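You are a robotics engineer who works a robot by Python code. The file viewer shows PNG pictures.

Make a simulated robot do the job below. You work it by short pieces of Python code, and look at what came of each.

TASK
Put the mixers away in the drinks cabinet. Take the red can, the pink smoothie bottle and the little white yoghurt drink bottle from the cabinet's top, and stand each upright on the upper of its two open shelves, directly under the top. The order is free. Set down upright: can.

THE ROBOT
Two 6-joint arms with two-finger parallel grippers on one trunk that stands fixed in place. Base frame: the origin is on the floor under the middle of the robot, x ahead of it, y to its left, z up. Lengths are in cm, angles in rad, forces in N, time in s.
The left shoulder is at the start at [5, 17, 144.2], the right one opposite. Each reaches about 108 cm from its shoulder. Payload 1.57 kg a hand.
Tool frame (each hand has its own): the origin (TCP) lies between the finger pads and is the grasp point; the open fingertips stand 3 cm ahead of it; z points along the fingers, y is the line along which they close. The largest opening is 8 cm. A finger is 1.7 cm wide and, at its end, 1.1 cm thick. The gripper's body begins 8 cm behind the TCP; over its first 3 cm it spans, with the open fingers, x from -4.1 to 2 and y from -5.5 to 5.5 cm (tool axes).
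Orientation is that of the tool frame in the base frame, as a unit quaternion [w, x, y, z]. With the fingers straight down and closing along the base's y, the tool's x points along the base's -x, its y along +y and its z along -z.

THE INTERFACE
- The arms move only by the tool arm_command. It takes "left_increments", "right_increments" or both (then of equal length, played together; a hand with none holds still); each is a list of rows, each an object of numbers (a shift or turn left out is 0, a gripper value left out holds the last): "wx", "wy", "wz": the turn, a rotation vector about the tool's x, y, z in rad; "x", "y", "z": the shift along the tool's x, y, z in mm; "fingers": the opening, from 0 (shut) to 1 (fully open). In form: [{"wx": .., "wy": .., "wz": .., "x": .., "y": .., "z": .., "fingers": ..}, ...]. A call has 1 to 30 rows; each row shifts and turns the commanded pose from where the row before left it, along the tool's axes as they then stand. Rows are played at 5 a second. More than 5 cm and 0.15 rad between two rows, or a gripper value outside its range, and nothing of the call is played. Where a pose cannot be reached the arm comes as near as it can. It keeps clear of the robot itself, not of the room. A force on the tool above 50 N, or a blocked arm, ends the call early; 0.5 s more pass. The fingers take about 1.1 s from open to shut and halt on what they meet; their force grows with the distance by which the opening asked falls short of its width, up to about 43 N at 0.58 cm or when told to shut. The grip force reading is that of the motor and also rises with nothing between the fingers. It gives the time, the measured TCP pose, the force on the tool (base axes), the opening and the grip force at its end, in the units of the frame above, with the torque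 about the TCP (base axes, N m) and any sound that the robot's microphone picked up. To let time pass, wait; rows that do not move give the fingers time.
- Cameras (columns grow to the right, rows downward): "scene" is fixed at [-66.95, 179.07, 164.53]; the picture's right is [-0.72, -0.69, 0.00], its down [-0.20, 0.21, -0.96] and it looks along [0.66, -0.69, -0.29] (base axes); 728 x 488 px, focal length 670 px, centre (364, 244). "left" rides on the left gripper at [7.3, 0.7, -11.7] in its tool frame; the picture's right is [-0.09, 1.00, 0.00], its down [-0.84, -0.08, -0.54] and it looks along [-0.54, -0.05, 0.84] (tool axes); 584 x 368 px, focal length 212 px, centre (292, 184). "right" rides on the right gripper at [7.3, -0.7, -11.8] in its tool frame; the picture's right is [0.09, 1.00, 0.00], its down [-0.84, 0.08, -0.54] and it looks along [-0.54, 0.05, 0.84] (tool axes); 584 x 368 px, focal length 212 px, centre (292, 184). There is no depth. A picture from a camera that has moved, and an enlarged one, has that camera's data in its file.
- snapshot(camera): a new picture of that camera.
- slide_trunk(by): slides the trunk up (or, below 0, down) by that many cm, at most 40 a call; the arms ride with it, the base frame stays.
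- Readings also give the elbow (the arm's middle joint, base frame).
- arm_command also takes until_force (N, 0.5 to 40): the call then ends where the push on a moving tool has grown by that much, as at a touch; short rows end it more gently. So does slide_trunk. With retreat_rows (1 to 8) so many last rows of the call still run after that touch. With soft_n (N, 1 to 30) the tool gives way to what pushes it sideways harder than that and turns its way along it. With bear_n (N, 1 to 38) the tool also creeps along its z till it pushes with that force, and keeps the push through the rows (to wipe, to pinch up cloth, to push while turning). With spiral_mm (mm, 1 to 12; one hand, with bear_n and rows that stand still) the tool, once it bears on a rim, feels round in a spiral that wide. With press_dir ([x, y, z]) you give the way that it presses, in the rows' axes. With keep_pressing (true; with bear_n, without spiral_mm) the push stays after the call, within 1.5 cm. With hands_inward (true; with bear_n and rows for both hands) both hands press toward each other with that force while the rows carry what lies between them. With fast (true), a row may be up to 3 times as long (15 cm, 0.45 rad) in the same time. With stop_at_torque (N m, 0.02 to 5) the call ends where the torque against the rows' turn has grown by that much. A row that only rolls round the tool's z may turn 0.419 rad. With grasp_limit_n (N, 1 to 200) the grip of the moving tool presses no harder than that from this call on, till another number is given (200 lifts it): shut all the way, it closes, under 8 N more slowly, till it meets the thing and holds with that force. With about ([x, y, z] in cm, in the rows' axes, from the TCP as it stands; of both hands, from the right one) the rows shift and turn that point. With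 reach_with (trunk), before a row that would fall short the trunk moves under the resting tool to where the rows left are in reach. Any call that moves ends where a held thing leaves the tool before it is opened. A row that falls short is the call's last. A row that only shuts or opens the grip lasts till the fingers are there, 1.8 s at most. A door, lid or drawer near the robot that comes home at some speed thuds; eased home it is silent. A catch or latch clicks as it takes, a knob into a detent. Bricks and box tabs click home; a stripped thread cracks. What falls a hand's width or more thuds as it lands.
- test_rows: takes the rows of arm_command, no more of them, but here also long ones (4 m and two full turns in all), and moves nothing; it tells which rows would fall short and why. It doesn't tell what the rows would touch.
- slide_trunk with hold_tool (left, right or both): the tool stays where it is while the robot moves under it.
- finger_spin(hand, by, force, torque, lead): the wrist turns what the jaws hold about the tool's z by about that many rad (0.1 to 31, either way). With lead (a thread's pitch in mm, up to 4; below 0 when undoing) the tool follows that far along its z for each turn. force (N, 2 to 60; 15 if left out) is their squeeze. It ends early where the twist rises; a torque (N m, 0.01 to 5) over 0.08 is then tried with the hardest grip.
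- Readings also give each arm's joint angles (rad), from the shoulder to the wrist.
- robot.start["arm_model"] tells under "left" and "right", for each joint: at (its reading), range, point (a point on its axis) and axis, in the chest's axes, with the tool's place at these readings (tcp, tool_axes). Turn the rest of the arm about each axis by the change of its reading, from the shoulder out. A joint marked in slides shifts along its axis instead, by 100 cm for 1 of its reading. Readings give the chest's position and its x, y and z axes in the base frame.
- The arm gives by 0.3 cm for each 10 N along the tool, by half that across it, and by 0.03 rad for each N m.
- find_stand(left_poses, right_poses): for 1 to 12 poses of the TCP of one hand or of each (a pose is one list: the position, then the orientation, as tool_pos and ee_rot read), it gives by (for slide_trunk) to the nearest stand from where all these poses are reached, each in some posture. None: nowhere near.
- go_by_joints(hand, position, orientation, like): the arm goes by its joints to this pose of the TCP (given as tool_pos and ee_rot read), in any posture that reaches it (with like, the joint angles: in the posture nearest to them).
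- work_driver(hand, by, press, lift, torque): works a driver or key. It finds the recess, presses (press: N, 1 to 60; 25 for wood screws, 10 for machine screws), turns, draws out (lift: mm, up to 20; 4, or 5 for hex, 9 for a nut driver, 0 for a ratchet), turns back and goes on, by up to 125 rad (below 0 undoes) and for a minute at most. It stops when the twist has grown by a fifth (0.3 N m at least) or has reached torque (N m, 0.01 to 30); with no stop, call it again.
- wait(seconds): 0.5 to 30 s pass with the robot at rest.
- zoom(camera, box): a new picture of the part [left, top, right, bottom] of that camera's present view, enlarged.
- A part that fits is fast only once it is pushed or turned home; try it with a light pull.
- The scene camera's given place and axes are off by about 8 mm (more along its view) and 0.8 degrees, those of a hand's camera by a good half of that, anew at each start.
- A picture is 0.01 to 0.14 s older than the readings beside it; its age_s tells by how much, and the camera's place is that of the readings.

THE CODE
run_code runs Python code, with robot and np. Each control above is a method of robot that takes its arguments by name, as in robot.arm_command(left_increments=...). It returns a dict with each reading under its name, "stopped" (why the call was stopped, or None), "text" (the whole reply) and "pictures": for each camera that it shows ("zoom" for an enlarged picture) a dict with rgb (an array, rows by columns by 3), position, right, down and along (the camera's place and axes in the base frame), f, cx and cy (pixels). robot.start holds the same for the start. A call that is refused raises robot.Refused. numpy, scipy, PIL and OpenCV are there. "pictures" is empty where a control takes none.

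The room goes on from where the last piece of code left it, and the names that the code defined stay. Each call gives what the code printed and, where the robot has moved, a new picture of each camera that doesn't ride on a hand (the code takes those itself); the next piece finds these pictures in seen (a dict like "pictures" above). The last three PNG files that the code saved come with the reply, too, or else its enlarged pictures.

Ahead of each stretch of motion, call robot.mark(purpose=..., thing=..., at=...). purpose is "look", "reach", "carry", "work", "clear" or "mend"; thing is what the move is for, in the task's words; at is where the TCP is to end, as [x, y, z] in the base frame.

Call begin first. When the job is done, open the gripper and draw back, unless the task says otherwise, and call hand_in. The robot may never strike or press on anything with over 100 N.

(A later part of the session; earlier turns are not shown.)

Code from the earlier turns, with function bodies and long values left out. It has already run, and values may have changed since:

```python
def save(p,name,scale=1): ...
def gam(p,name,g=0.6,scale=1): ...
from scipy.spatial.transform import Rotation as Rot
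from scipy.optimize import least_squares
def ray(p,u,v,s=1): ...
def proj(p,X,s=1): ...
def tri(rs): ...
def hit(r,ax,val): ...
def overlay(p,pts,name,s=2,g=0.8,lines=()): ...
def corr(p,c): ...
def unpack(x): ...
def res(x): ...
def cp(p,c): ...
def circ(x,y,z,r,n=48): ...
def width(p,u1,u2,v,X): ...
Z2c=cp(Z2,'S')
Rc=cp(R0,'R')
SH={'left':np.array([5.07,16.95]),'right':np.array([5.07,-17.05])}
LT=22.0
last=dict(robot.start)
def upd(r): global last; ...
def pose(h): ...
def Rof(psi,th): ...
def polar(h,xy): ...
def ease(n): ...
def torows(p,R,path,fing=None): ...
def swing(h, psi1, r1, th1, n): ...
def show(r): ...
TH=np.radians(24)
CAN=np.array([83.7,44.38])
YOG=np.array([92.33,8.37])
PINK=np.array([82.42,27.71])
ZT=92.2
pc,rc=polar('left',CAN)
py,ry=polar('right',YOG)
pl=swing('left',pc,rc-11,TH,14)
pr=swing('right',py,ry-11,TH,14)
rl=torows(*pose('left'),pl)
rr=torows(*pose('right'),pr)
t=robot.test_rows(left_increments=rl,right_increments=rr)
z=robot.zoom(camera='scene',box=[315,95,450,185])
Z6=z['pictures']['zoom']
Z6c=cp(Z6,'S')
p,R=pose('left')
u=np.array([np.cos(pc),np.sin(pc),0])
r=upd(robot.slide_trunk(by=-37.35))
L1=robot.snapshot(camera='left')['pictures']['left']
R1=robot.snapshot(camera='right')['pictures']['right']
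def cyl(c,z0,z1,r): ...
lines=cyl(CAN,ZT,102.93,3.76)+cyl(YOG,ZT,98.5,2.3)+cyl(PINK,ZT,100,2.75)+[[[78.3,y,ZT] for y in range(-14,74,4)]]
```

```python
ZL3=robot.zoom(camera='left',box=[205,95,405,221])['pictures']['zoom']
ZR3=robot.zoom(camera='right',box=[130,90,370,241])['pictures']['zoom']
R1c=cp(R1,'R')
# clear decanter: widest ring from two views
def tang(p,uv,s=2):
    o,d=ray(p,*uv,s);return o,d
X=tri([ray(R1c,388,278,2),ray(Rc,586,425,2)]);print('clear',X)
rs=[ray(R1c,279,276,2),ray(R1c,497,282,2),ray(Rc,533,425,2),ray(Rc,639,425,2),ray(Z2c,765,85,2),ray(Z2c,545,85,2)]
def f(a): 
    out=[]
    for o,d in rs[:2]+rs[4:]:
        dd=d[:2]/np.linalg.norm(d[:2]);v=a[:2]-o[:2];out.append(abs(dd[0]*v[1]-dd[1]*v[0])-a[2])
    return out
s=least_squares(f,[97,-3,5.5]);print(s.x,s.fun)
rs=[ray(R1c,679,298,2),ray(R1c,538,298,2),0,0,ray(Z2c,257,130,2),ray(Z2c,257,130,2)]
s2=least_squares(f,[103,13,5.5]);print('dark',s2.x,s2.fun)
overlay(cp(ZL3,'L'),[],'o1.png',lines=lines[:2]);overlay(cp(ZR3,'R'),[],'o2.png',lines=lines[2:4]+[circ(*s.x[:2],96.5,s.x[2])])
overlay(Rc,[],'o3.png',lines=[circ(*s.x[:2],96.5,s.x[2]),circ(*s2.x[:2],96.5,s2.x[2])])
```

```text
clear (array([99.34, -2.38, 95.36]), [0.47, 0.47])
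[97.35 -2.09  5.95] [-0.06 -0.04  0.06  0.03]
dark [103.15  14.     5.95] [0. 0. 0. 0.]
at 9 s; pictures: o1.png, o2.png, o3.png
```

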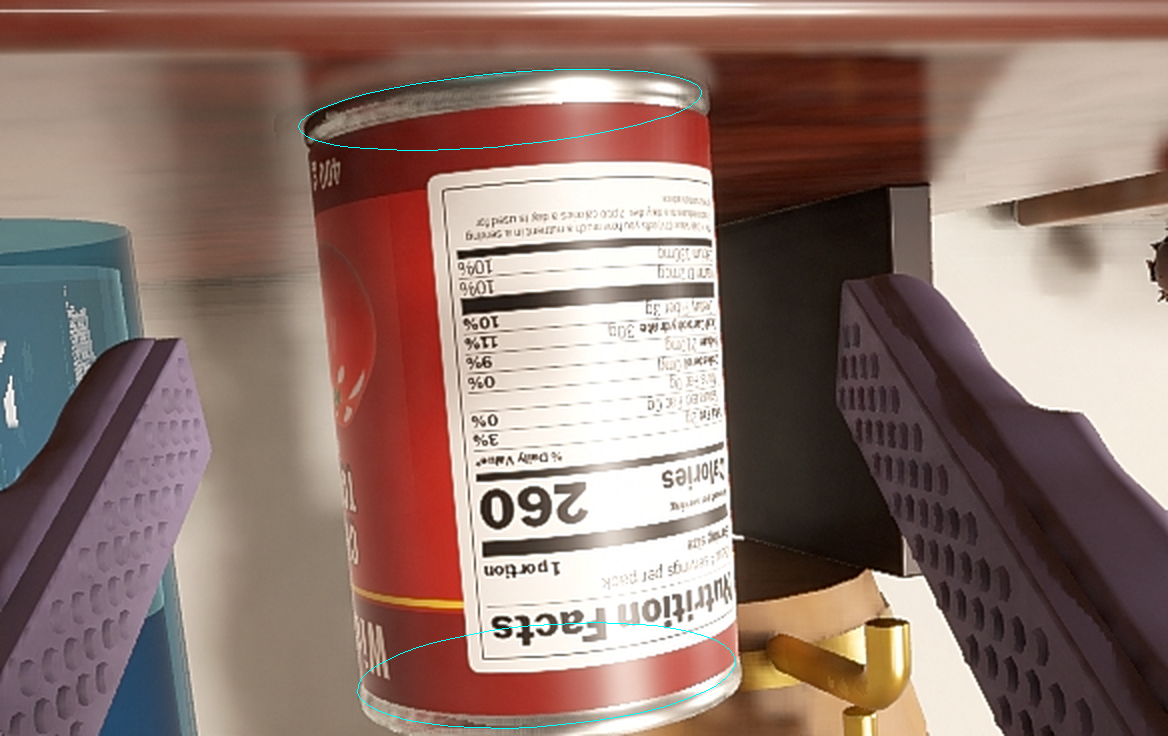

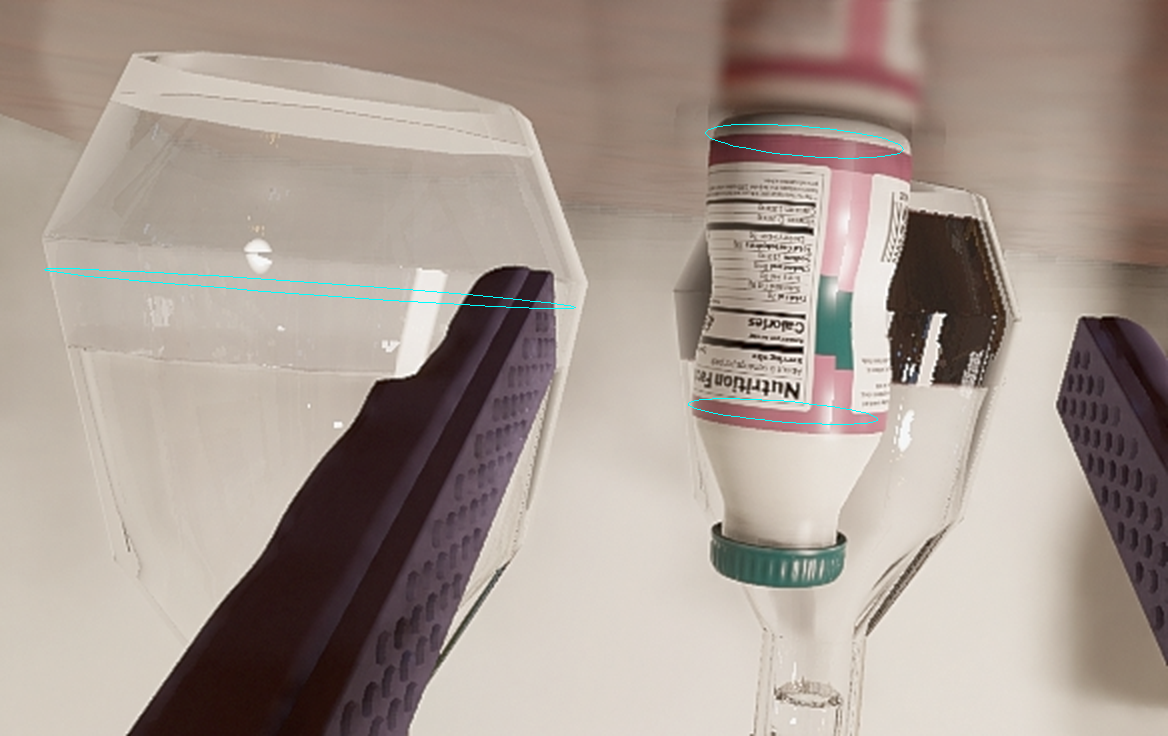

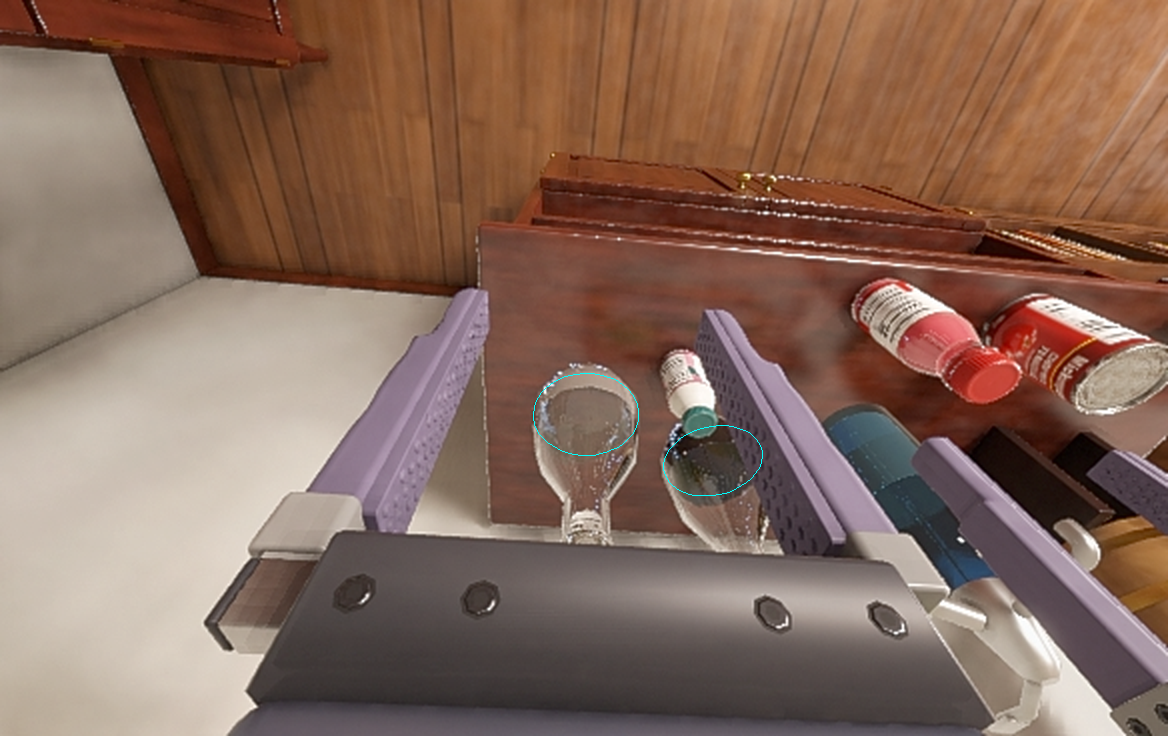

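```python
CAN=np.array([83.66,44.49]);YOG=np.array([92.29,8.5])
def level(h,xy,n,lead=1.0,th=None):
    # level move of the TCP to xy with the tool along the arm; height and tilt stay
    p,R=pose(h);psi0,r0=polar(h,p);psi1,r1=polar(h,xy);path=[]
    for s in ease(n):
        sp=min(1,s*lead);psi=psi0+sp*(psi1-psi0);r=r0+s*(r1-r0)
        path.append((np.r_[SH[h]+r*np.array([np.cos(psi),np.sin(psi)]),p[2]],Rot.from_rotvec([0,0,psi-psi0])*R))
    return path
rl=torows(*pose('left'),level('left',CAN,10,3),1.0);rr=torows(*pose('right'),level('right',YOG,10,3),0.76)
print(robot.test_rows(left_increments=rl,right_increments=rr)['text'])
robot.mark(purpose='reach',thing='red can and yoghurt drink bottle',at=[83.66,44.49,97.7])
r=upd(robot.arm_command(left_increments=rl,right_increments=rr));show(r)
L2=robot.snapshot(camera='left')['pictures']['left'];R2=robot.snapshot(camera='right')['pictures']['right']
overlay(cp(L2,'L'),[],'o1.png',lines=cyl(CAN,ZT,102.93,3.76));overlay(cp(R2,'R'),[],'o2.png',lines=cyl(YOG,ZT,98.5,2.35))
```

```text
every row is in reach
t 11.4 stopped None
left [83.79, 44.46, 97.83] [0.537, -0.141, 0.827, 0.09] F [0.6, 0.2, -0.6] T [-0.02, -0.01, 0.01] w 8.02 0.0 [0.335, 0.0, 0.101, 0.131, -0.003, -0.419, 0.005]
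right [92.35, 8.42, 97.83] [0.539, -0.119, 0.83, 0.077] F [-0.1, -0.2, 0.3] T [0.0, 0.02, -0.01] w 6.08 0.0 [-0.283, 0.0, 0.141, 0.166, 0.0, -0.421, 0.0]
chest [0.01, 0.13, 106.82] {}
at 11 s; pictures: scene, o1.png, o2.png
```

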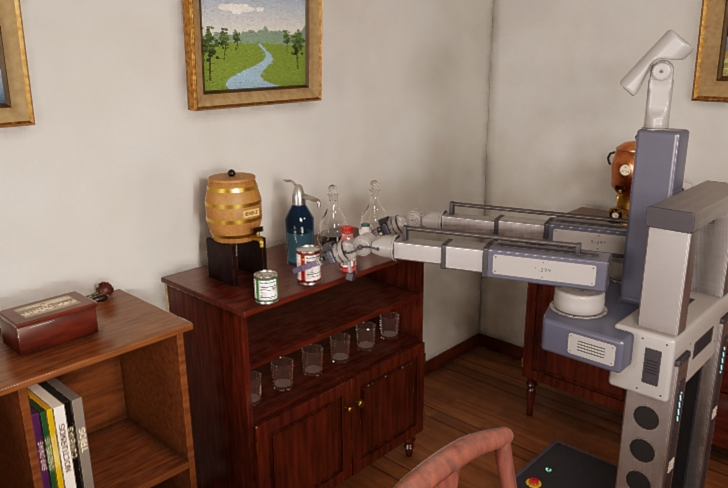

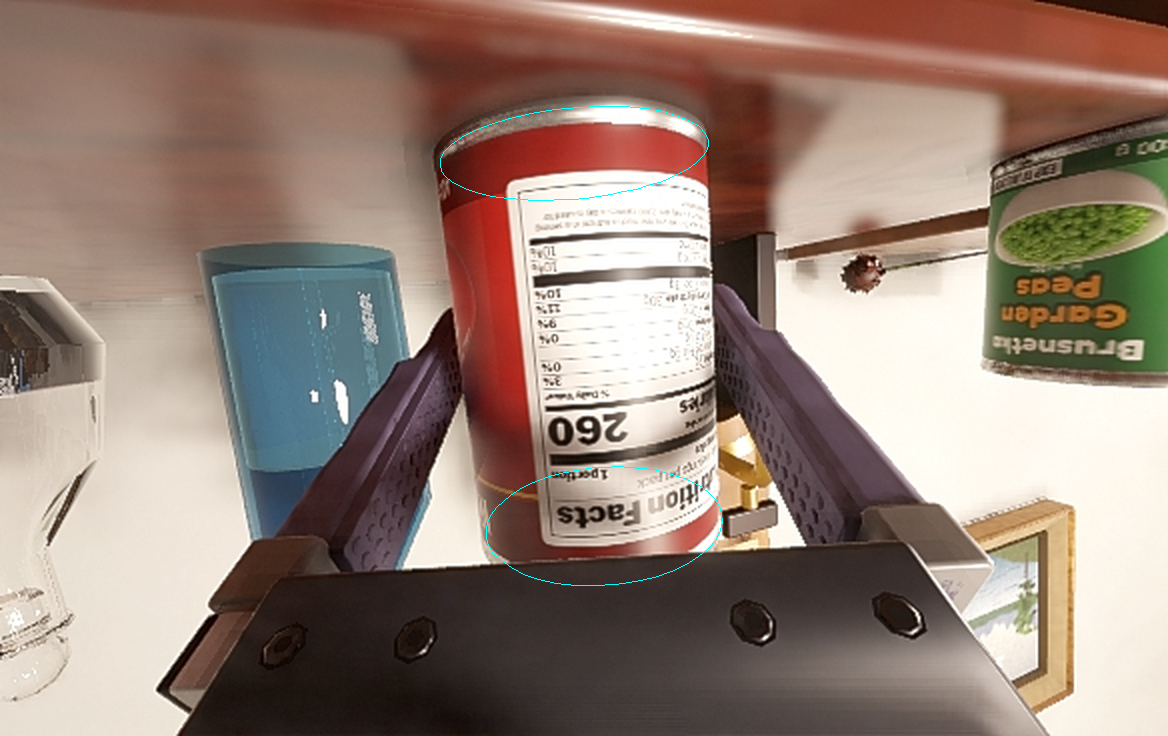

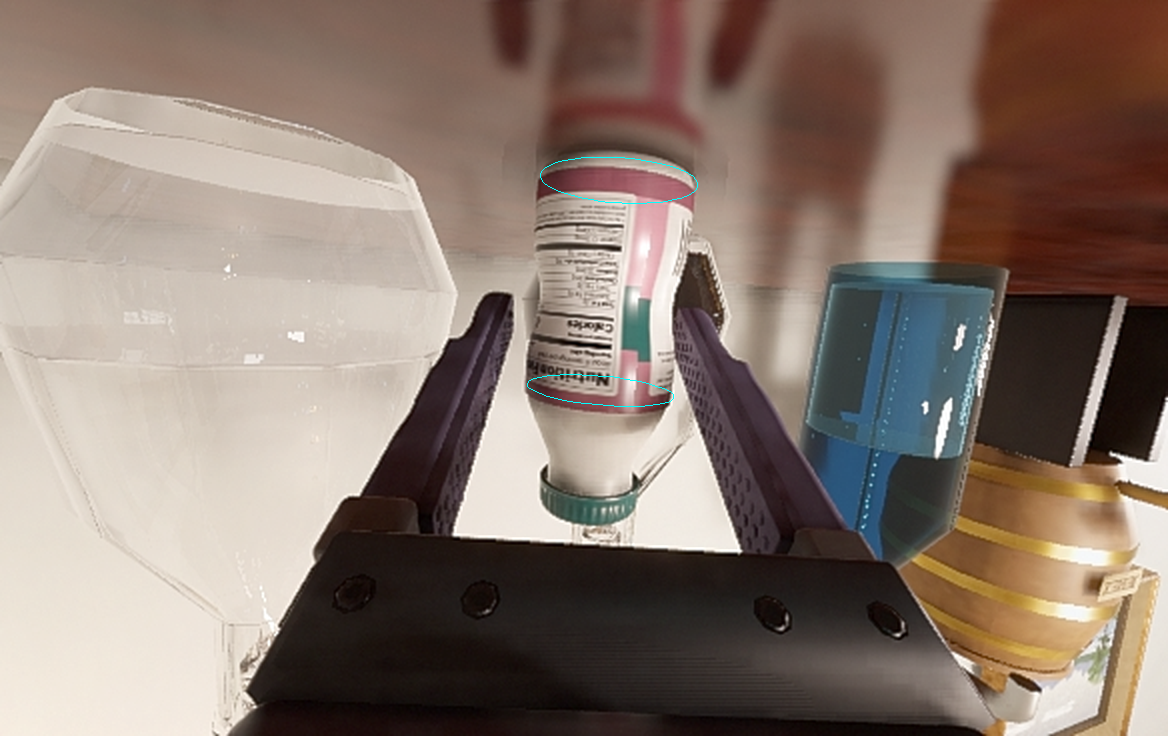

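```python
robot.mark(purpose='reach',thing='red can and yoghurt drink bottle',at=[83.7,44.5,97.8])
r=upd(robot.arm_command(left_increments=[{'fingers':0}],right_increments=[{'fingers':0}],grasp_limit_n=22));show(r)
G1=dict(last)
if 6.8<r['left_gripper_width']<7.7 and 3.8<r['right_gripper_width']<5:
    robot.mark(purpose='carry',thing='red can and yoghurt drink bottle',at=[89.5,46.5,78.5])
    r=upd(robot.slide_trunk(by=1.5));show(r)
L3=robot.snapshot(camera='left')['pictures']['left'];R3=robot.snapshot(camera='right')['pictures']['right']
def held(h,r,h0,h1):
    p=pose(h)[0];return cyl(p,p[2]+h0,p[2]+h1,r)
overlay(cp(L3,'L'),[],'o1.png',lines=held('left',3.76,-5.7,5.1));overlay(cp(R3,'R'),[],'o2.png',lines=held('right',2.35,-5.7,0.7))
```

```text
t 12.8 stopped None
left [83.78, 44.45, 97.84] [0.54, -0.14, 0.825, 0.091] F [1.4, 0.8, 4.8] T [-0.1, 0.02, 0.01] w 7.51 20.0 [0.335, 0.0, 0.101, 0.131, -0.005, -0.414, 0.007]
right [92.33, 8.41, 97.8] [0.54, -0.118, 0.83, 0.077] F [-0.8, -0.1, 0.2] T [0.01, 0.03, -0.02] w 4.39 19.3 [-0.283, 0.0, 0.141, 0.166, 0.002, -0.415, -0.002]
chest [-0.01, -0.13, 106.74] {}
t 13.8 stopped None
left [83.88, 44.63, 99.3] [0.539, -0.14, 0.825, 0.091] F [-0.2, 0.0, -4.8] T [-0.01, -0.01, -0.01] w 7.51 19.2 [0.335, 0.0, 0.101, 0.131, -0.003, -0.414, 0.005]
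right [92.54, 8.35, 99.19] [0.541, -0.119, 0.829, 0.078] F [0.3, 0.1, -1.3] T [0.01, -0.02, 0.01] w 4.5 0.0 [-0.283, 0.0, 0.141, 0.166, 0.002, -0.415, -0.002]
chest [0.24, 0.17, 108.3] {}
at 14 s; pictures: scene, o1.png, o2.png
```

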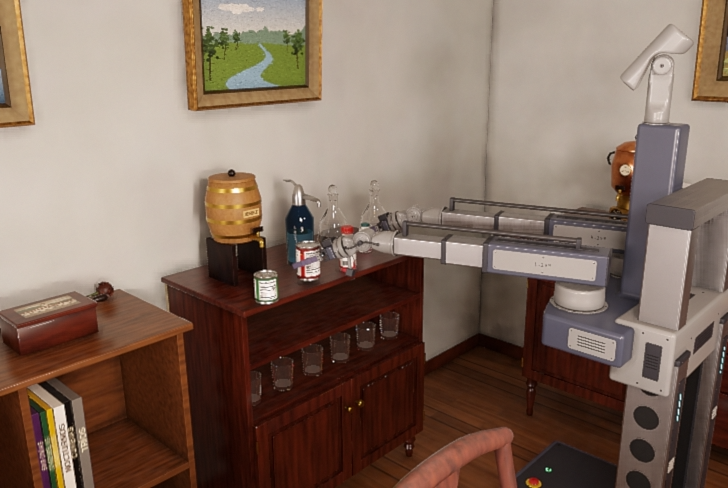

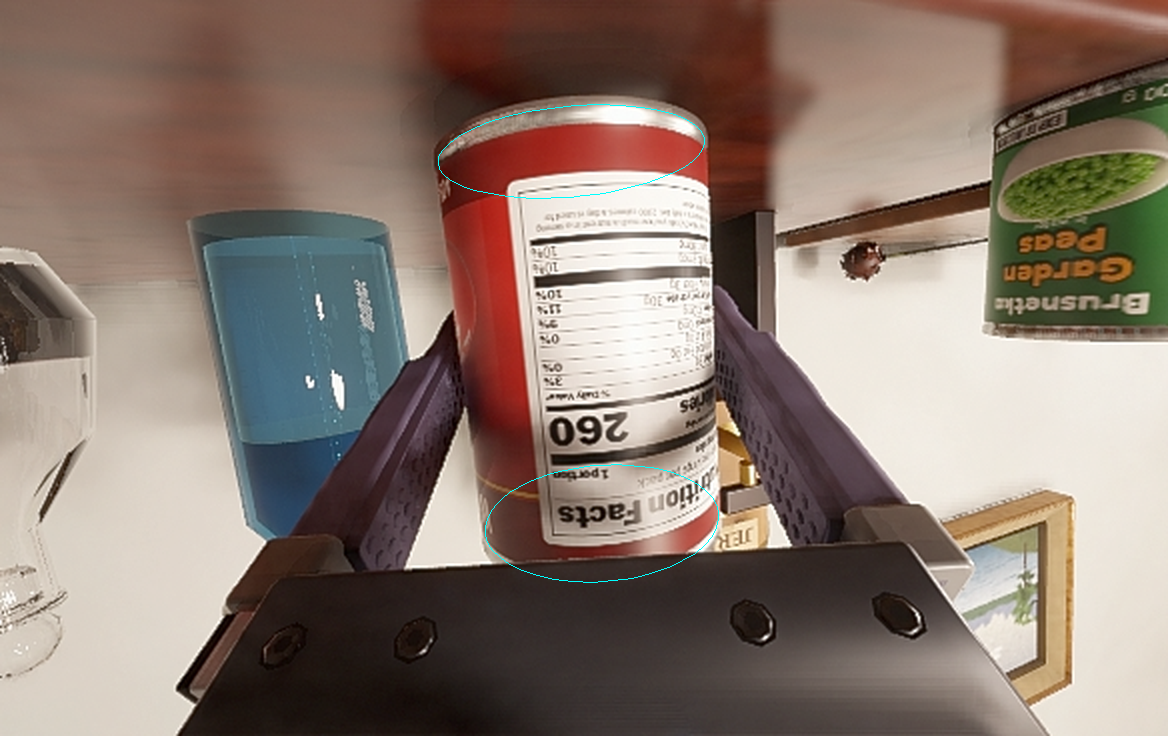

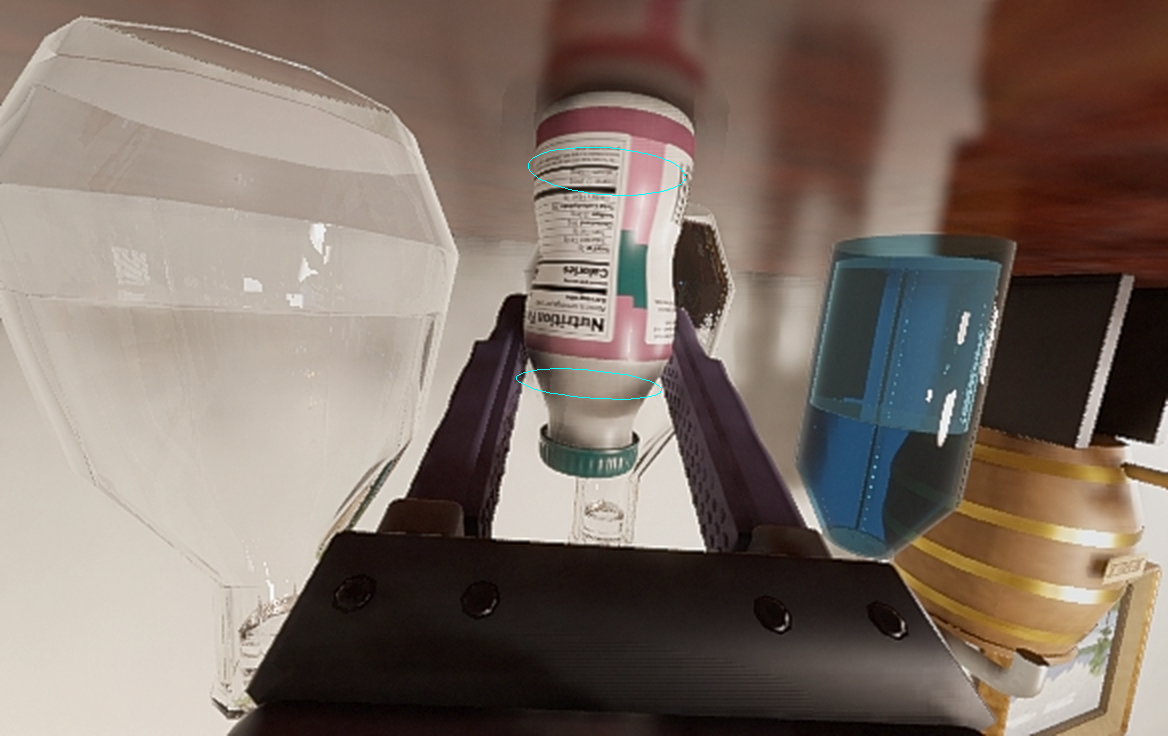

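```python
print(r['text'])
ZR4=robot.zoom(camera='right',box=[170,30,440,250])['pictures']['zoom'];ZR4c=cp(ZR4,'R')
p,R=pose('right');lat=R.apply([0,1,0])
ln=[[np.r_[YOG,ZT+h]-2.35*lat,np.r_[YOG,ZT+h]+2.35*lat] for h in range(0,11)]+[[p+R.apply([x,s*2.25,z]) for x,z in((-.85,3),(.85,3),(.85,-4),(-.85,-4),(-.85,3))] for s in(-1,1)]
overlay(ZR4c,[p],'o1.png',lines=ln,s=3,g=.6)
```

```text
time_s: 13.8
left_tool_pos: [83.88, 44.63, 99.3]
left_ee_rot: [0.539, -0.14, 0.825, 0.091]
left_ft_force: [-0.2, 0.0, -4.8]
left_ft_torque: [-0.01, -0.01, -0.01]
left_gripper_width: 7.51
left_gripper_force: 19.2
left_joint angles: [0.335, 0.0, 0.101, 0.131, -0.003, -0.414, 0.005]
left_elbow: [55.34, 34.27, 108.52]
right_tool_pos: [92.54, 8.35, 99.19]
right_ee_rot: [0.541, -0.119, 0.829, 0.078]
right_ft_force: [0.3, 0.1, -1.3]
right_ft_torque: [0.01, -0.02, 0.01]
right_gripper_width: 4.5
right_gripper_force: 0.0
right_joint angles: [-0.283, 0.0, 0.141, 0.166, 0.002, -0.415, -0.002]
right_elbow: [63.33, 0.22, 108.36]
trunk travel left (down, up): [-58.8, 38.2]
chest position: [0.24, 0.17, 108.3]
chest axes: [[1.0, 0.0, -0.0011], [0.0, 1.0, -0.0008], [0.0011, 0.0008, 1.0]]
at 14 s; pictures: o1.png
```

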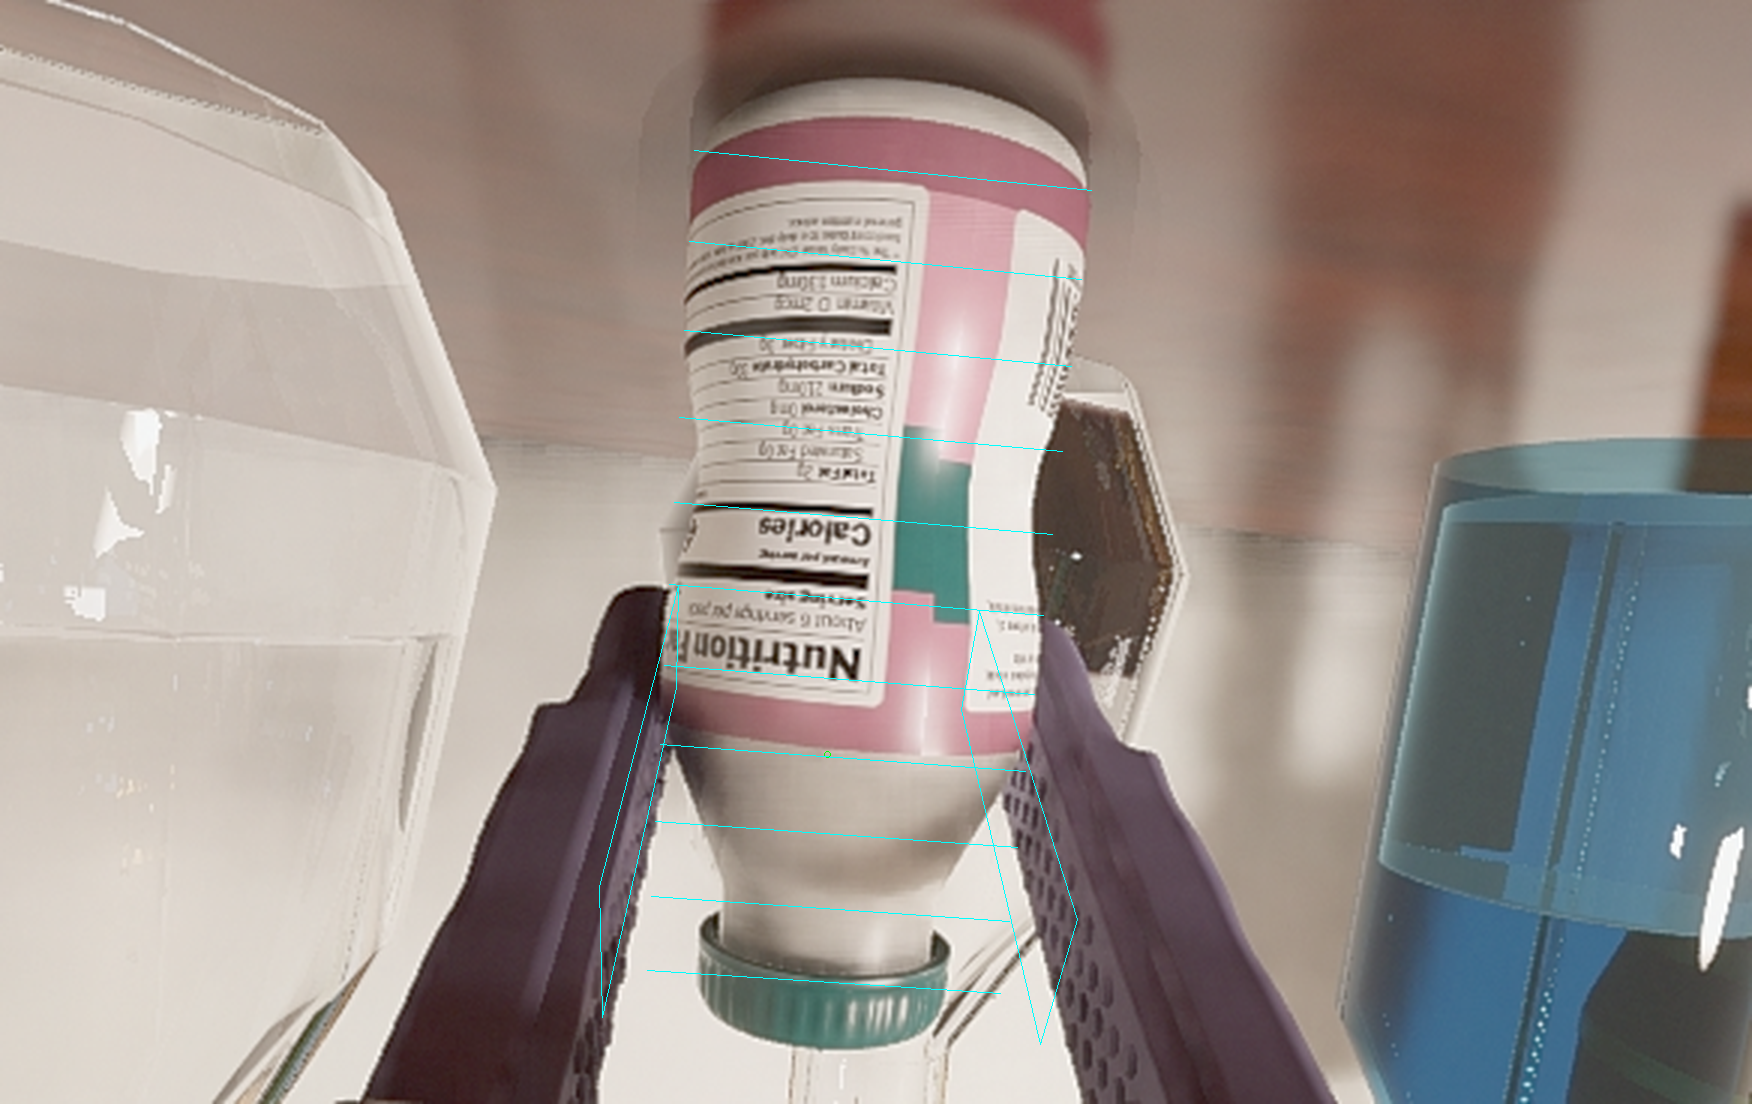

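```python
robot.mark(purpose='mend',thing='yoghurt drink bottle',at=[92.3,8.5,97.8])
r=upd(robot.arm_command(right_increments=[{'y':0.9,'fingers':0.7},{'y':0.9,'fingers':0.7}],grasp_limit_n=200));show(r)
r=upd(robot.slide_trunk(by=-1.45));show(r)
r=upd(robot.arm_command(right_increments=[{'fingers':0.5}]));show(r)
R4=robot.snapshot(camera='right')['pictures']['right']
overlay(cp(R4,'R'),[],'o2.png',lines=held('right',2.35,-5.7,0.7))
```

```text
t 15.8 stopped None
left [83.79, 44.49, 99.31] [0.539, -0.14, 0.825, 0.091] F [0.0, -0.1, -4.5] T [0.0, -0.03, -0.04] w 7.51 19.6 [0.335, 0.0, 0.101, 0.131, -0.005, -0.414, 0.007]
right [92.39, 8.71, 99.12] [0.541, -0.119, 0.829, 0.078] F [0.0, 0.3, -0.5] T [0.0, 0.03, -0.03] w 5.6 0.1 [-0.286, 0.0, 0.141, 0.166, -0.005, -0.415, 0.005]
chest [0.24, 0.17, 108.3] {}
t 16.8 stopped None
left [83.85, 44.4, 97.78] [0.538, -0.141, 0.826, 0.091] F [-1.1, -0.6, -5.1] T [-0.03, 0.0, 0.03] w 7.51 19.9 [0.333, 0.0, 0.101, 0.131, -0.007, -0.419, 0.009]
right [92.21, 8.65, 97.84] [0.539, -0.118, 0.831, 0.076] F [-0.5, -0.4, 0.0] T [-0.04, 0.0, -0.02] w 5.6 0.1 [-0.286, 0.0, 0.141, 0.166, -0.005, -0.419, 0.007]
chest [0.14, 0.02, 106.78] {}
t 17.8 stopped None
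left [83.84, 44.57, 97.97] [0.538, -0.141, 0.826, 0.091] F [-1.1, -0.3, -5.4] T [0.02, -0.02, 0.02] w 7.51 19.8 [0.335, 0.0, 0.101, 0.131, -0.003, -0.417, 0.005]
right [92.24, 8.63, 97.88] [0.539, -0.119, 0.83, 0.075] F [-0.2, -0.4, 2.2] T [0.05, 0.03, 0.05] w 4.36 28.1 [-0.286, 0.0, 0.141, 0.166, -0.009, -0.419, 0.007]
chest [0.12, 0.03, 106.79] {}
at 18 s; pictures: scene, o2.png
```

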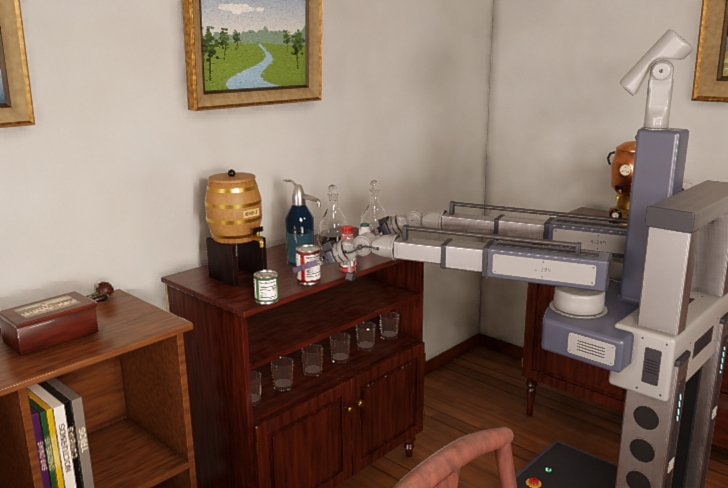

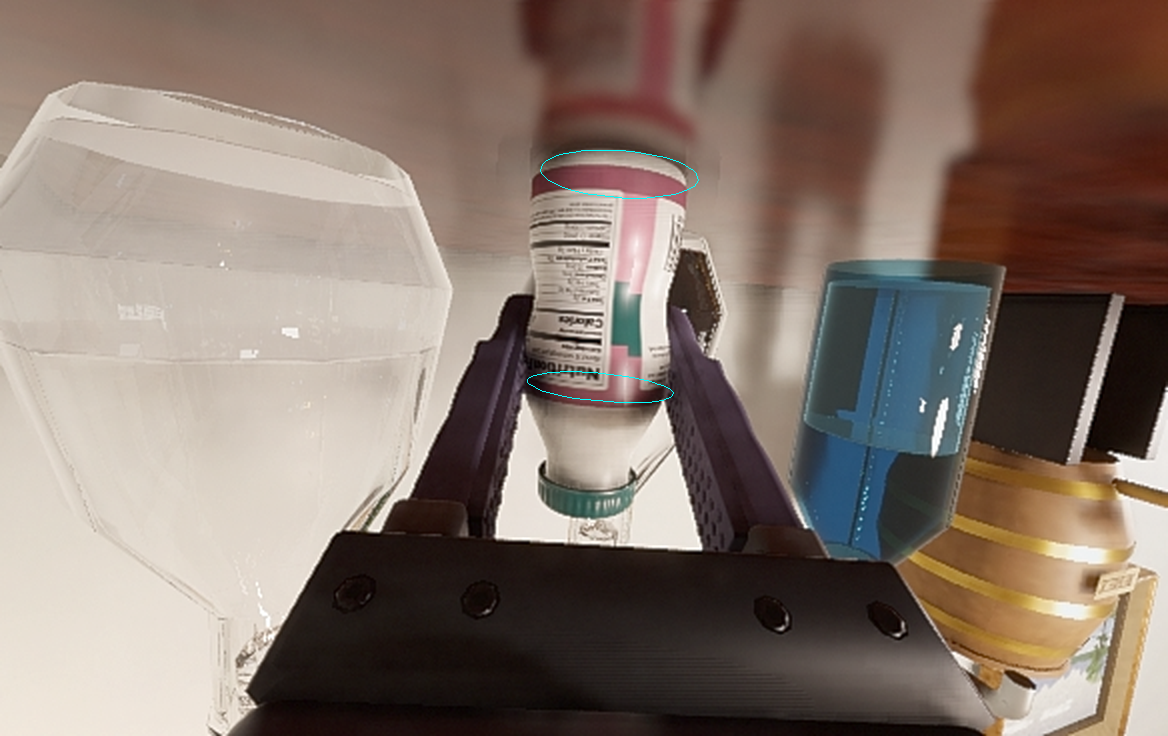

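```python
G1=dict(last)
robot.mark(purpose='carry',thing='red can and yoghurt drink bottle',at=[89.5,46.5,78.5])
r=upd(robot.slide_trunk(by=1.5));show(r)
R5=robot.snapshot(camera='right')['pictures']['right']
overlay(cp(R5,'R'),[],'o2.png',lines=held('right',2.35,-5.7,0.7))
```

```text
t 18.8 stopped None
left [83.85, 44.5, 99.26] [0.538, -0.141, 0.826, 0.091] F [-0.1, -0.4, -4.4] T [-0.03, 0.0, -0.02] w 7.51 20.3 [0.335, 0.0, 0.101, 0.131, -0.005, -0.415, 0.007]
right [92.25, 8.74, 99.25] [0.54, -0.119, 0.83, 0.075] F [-0.1, -0.6, -0.1] T [0.01, -0.01, -0.03] w 4.36 28.3 [-0.288, 0.0, 0.141, 0.166, -0.012, -0.415, 0.01]
chest [0.04, 0.12, 108.39] {}
at 19 s; pictures: scene, o2.png
```

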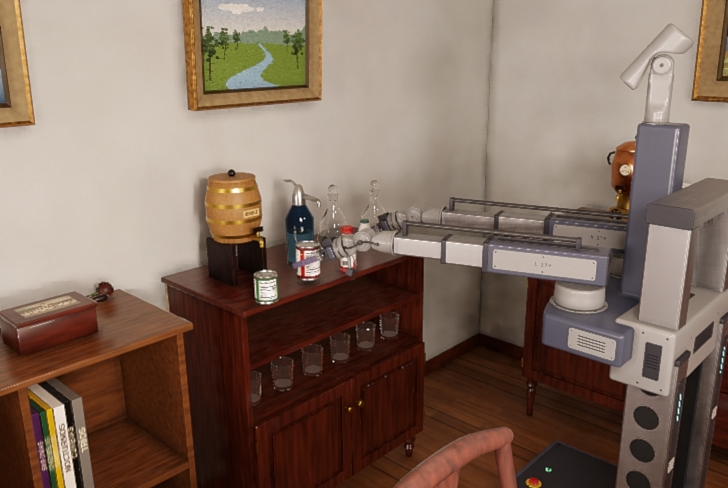

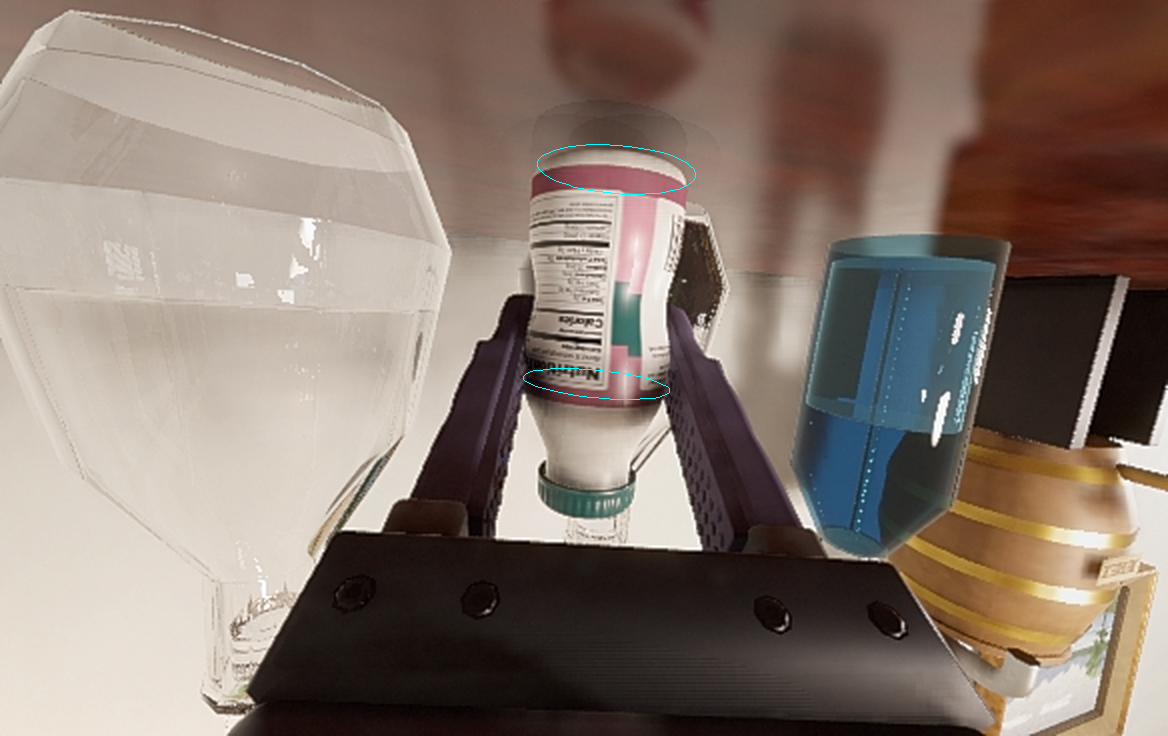

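```python
def radial(h,x):
    p=pose(h)[0];psi,_=polar(h,p);return np.array([x,SH[h][1]+(x-SH[h][0])*np.tan(psi)])
rl=torows(*pose('left'),level('left',radial('left',71.5),11));rr=torows(*pose('right'),level('right',radial('right',72),11))
t=robot.test_rows(left_increments=rl,right_increments=rr)['text'];print(t)
assert 'every row' in t
r=upd(robot.arm_command(left_increments=rl,right_increments=rr));show(r)
assert r['stopped'] is None and r['left_tool_pos'][0]<72.2 and r['right_tool_pos'][0]<72.7
L5=robot.snapshot(camera='left')['pictures']['left'];R6=robot.snapshot(camera='right')['pictures']['right']
r=upd(robot.slide_trunk(by=-19.5));show(r)
L6=robot.snapshot(camera='left')['pictures']['left'];R7=robot.snapshot(camera='right')['pictures']['right']
def edge(x,z): return [[x+0.0034*(y+14),y,z] for y in np.arange(-10.9,70.5,2.0)]
ln=[edge(81.8,72.9),edge(78.3,90.4),edge(81.8,71.1)]
overlay(cp(L6,'L'),[],'o1.png',lines=[l[8:] for l in ln],g=.6);overlay(cp(R7,'R'),[],'o2.png',lines=ln,g=.6)
```

```text
every row is in reach
t 21.9 stopped None
left [71.46, 40.11, 99.46] [0.538, -0.141, 0.826, 0.091] F [0.1, -0.5, -3.8] T [0.0, -0.01, 0.04] w 7.51 19.7 [0.335, 0.0, 0.037, 0.065, -0.005, -0.415, 0.007]
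right [72.05, 2.77, 99.35] [0.54, -0.118, 0.83, 0.075] F [-0.5, -0.1, -1.2] T [0.0, 0.03, 0.0] w 4.36 27.5 [-0.286, 0.0, 0.037, 0.061, -0.012, -0.415, 0.01]
chest [-0.02, 0.11, 108.3] {}
t 24.4 stopped None
left [71.48, 40.21, 79.82] [0.539, -0.141, 0.825, 0.092] F [0.0, -1.0, -4.2] T [0.07, -0.05, 0.01] w 7.51 19.5 [0.333, 0.0, 0.037, 0.065, -0.005, -0.414, 0.007]
right [72.3, 2.69, 79.81] [0.541, -0.12, 0.829, 0.075] F [-0.2, -0.2, -1.2] T [-0.01, -0.01, -0.05] w 4.35 27.9 [-0.286, 0.0, 0.037, 0.061, -0.012, -0.415, 0.01]
chest [-0.03, 0.08, 88.75] {}
at 24 s; pictures: scene, o1.png, o2.png
```

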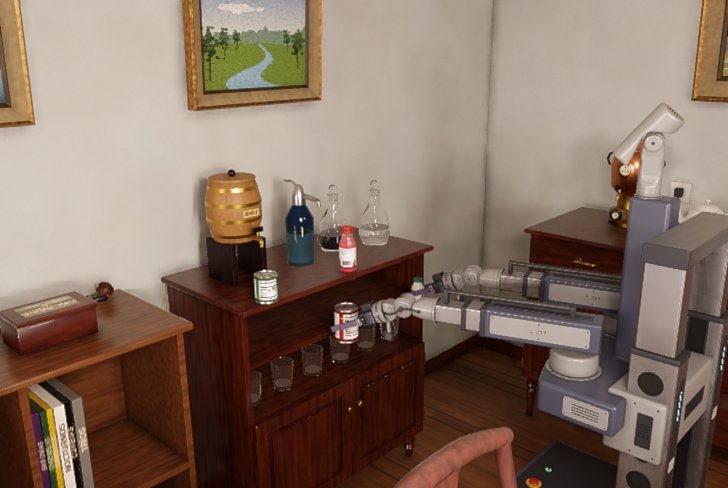

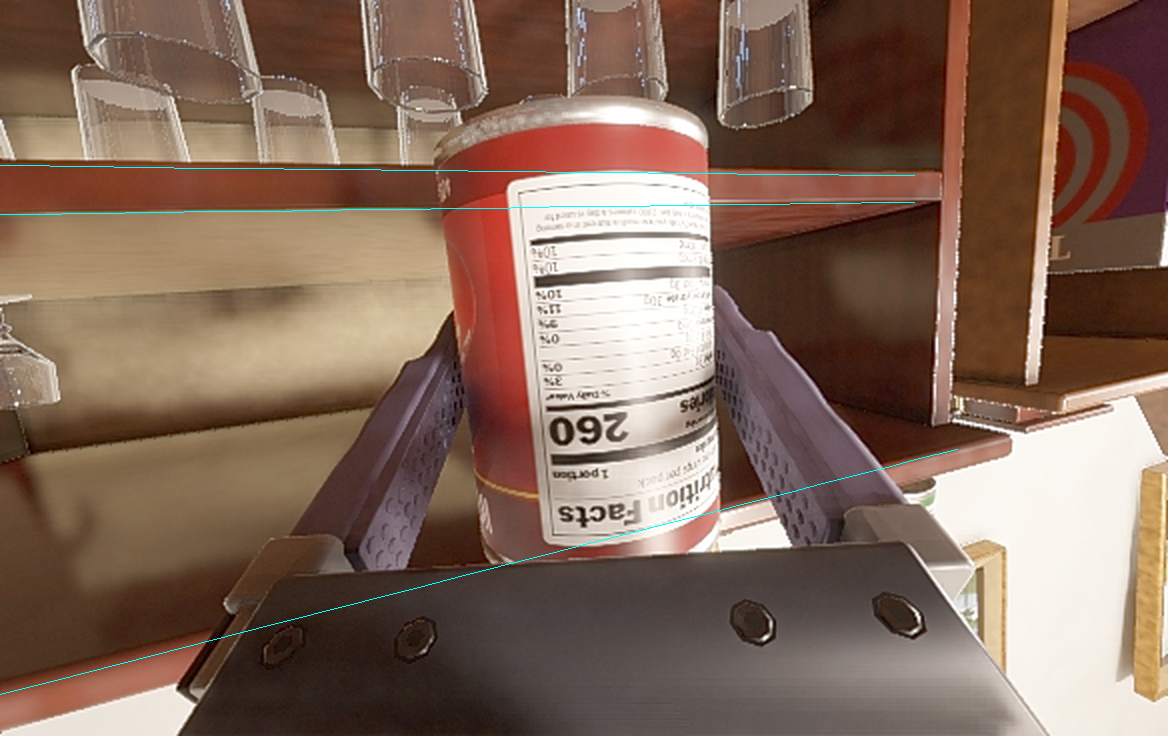

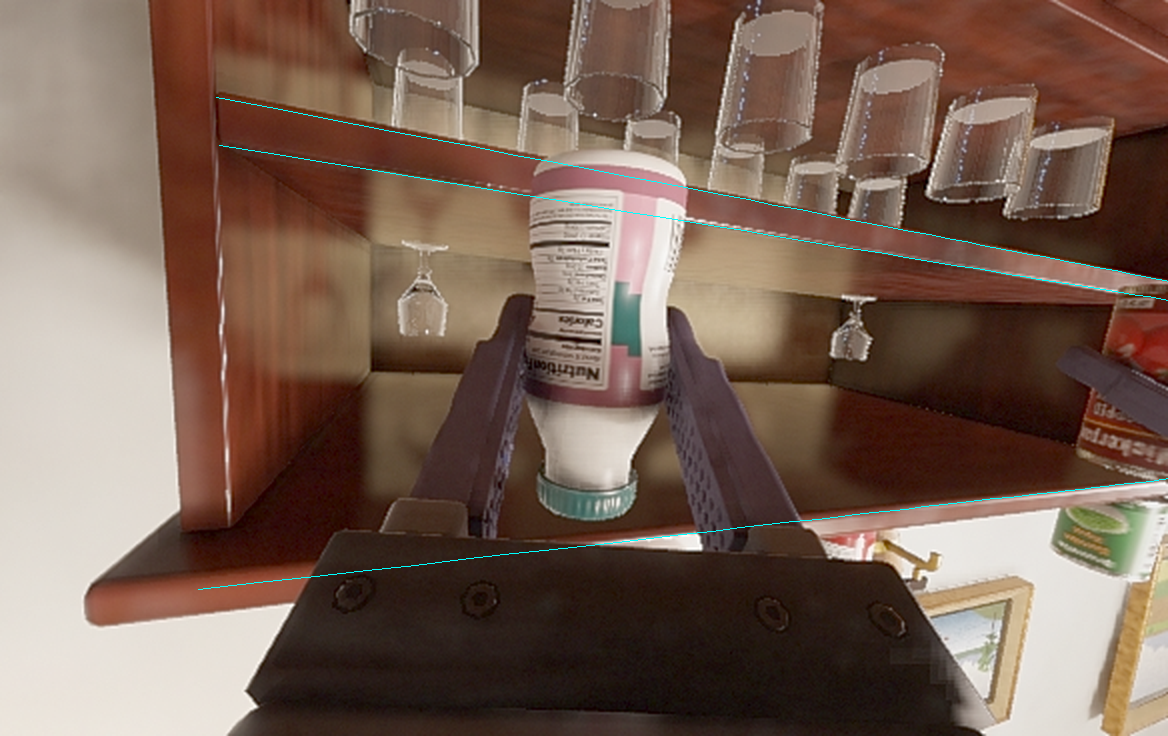

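```python
tl=radial('left',89.3);tr=radial('right',89.3);print(tl,tr)
rl=torows(*pose('left'),level('left',tl,13));rr=torows(*pose('right'),level('right',tr,13))
t=robot.test_rows(left_increments=rl,right_increments=rr)['text'];print(t)
assert 'every row' in t
robot.mark(purpose='carry',thing='red can and yoghurt drink bottle',at=[float(tl[0]),float(tl[1]),78.6])
r=upd(robot.arm_command(left_increments=rl,right_increments=rr));show(r)
L7=robot.snapshot(camera='left')['pictures']['left'];R8=robot.snapshot(camera='right')['pictures']['right']
overlay(cp(L7,'L'),[],'o1.png',g=.6);overlay(cp(R8,'R'),[],'o2.png',g=.6)
z=robot.zoom(camera='scene',box=[270,230,440,344]);gam(z['pictures']['zoom'],'o3.png',.6,2)
```

```text
[89.3  46.45] [89.3   7.68]
every row is in reach
t 28.3 stopped None
left [89.23, 46.58, 79.75] [0.539, -0.141, 0.825, 0.092] F [0.8, -0.4, -5.1] T [0.01, 0.01, 0.04] w 7.51 19.1 [0.337, 0.0, 0.133, 0.159, 0.0, -0.414, 0.002]
right [89.21, 7.68, 79.84] [0.539, -0.12, 0.83, 0.075] F [0.4, 0.5, -0.2] T [0.02, 0.01, 0.03] w 4.35 28.1 [-0.286, 0.0, 0.127, 0.148, -0.01, -0.417, 0.009]
chest [0.16, -0.01, 88.75] {}
at 28 s; pictures: scene, o1.png, o2.png, o3.png
```

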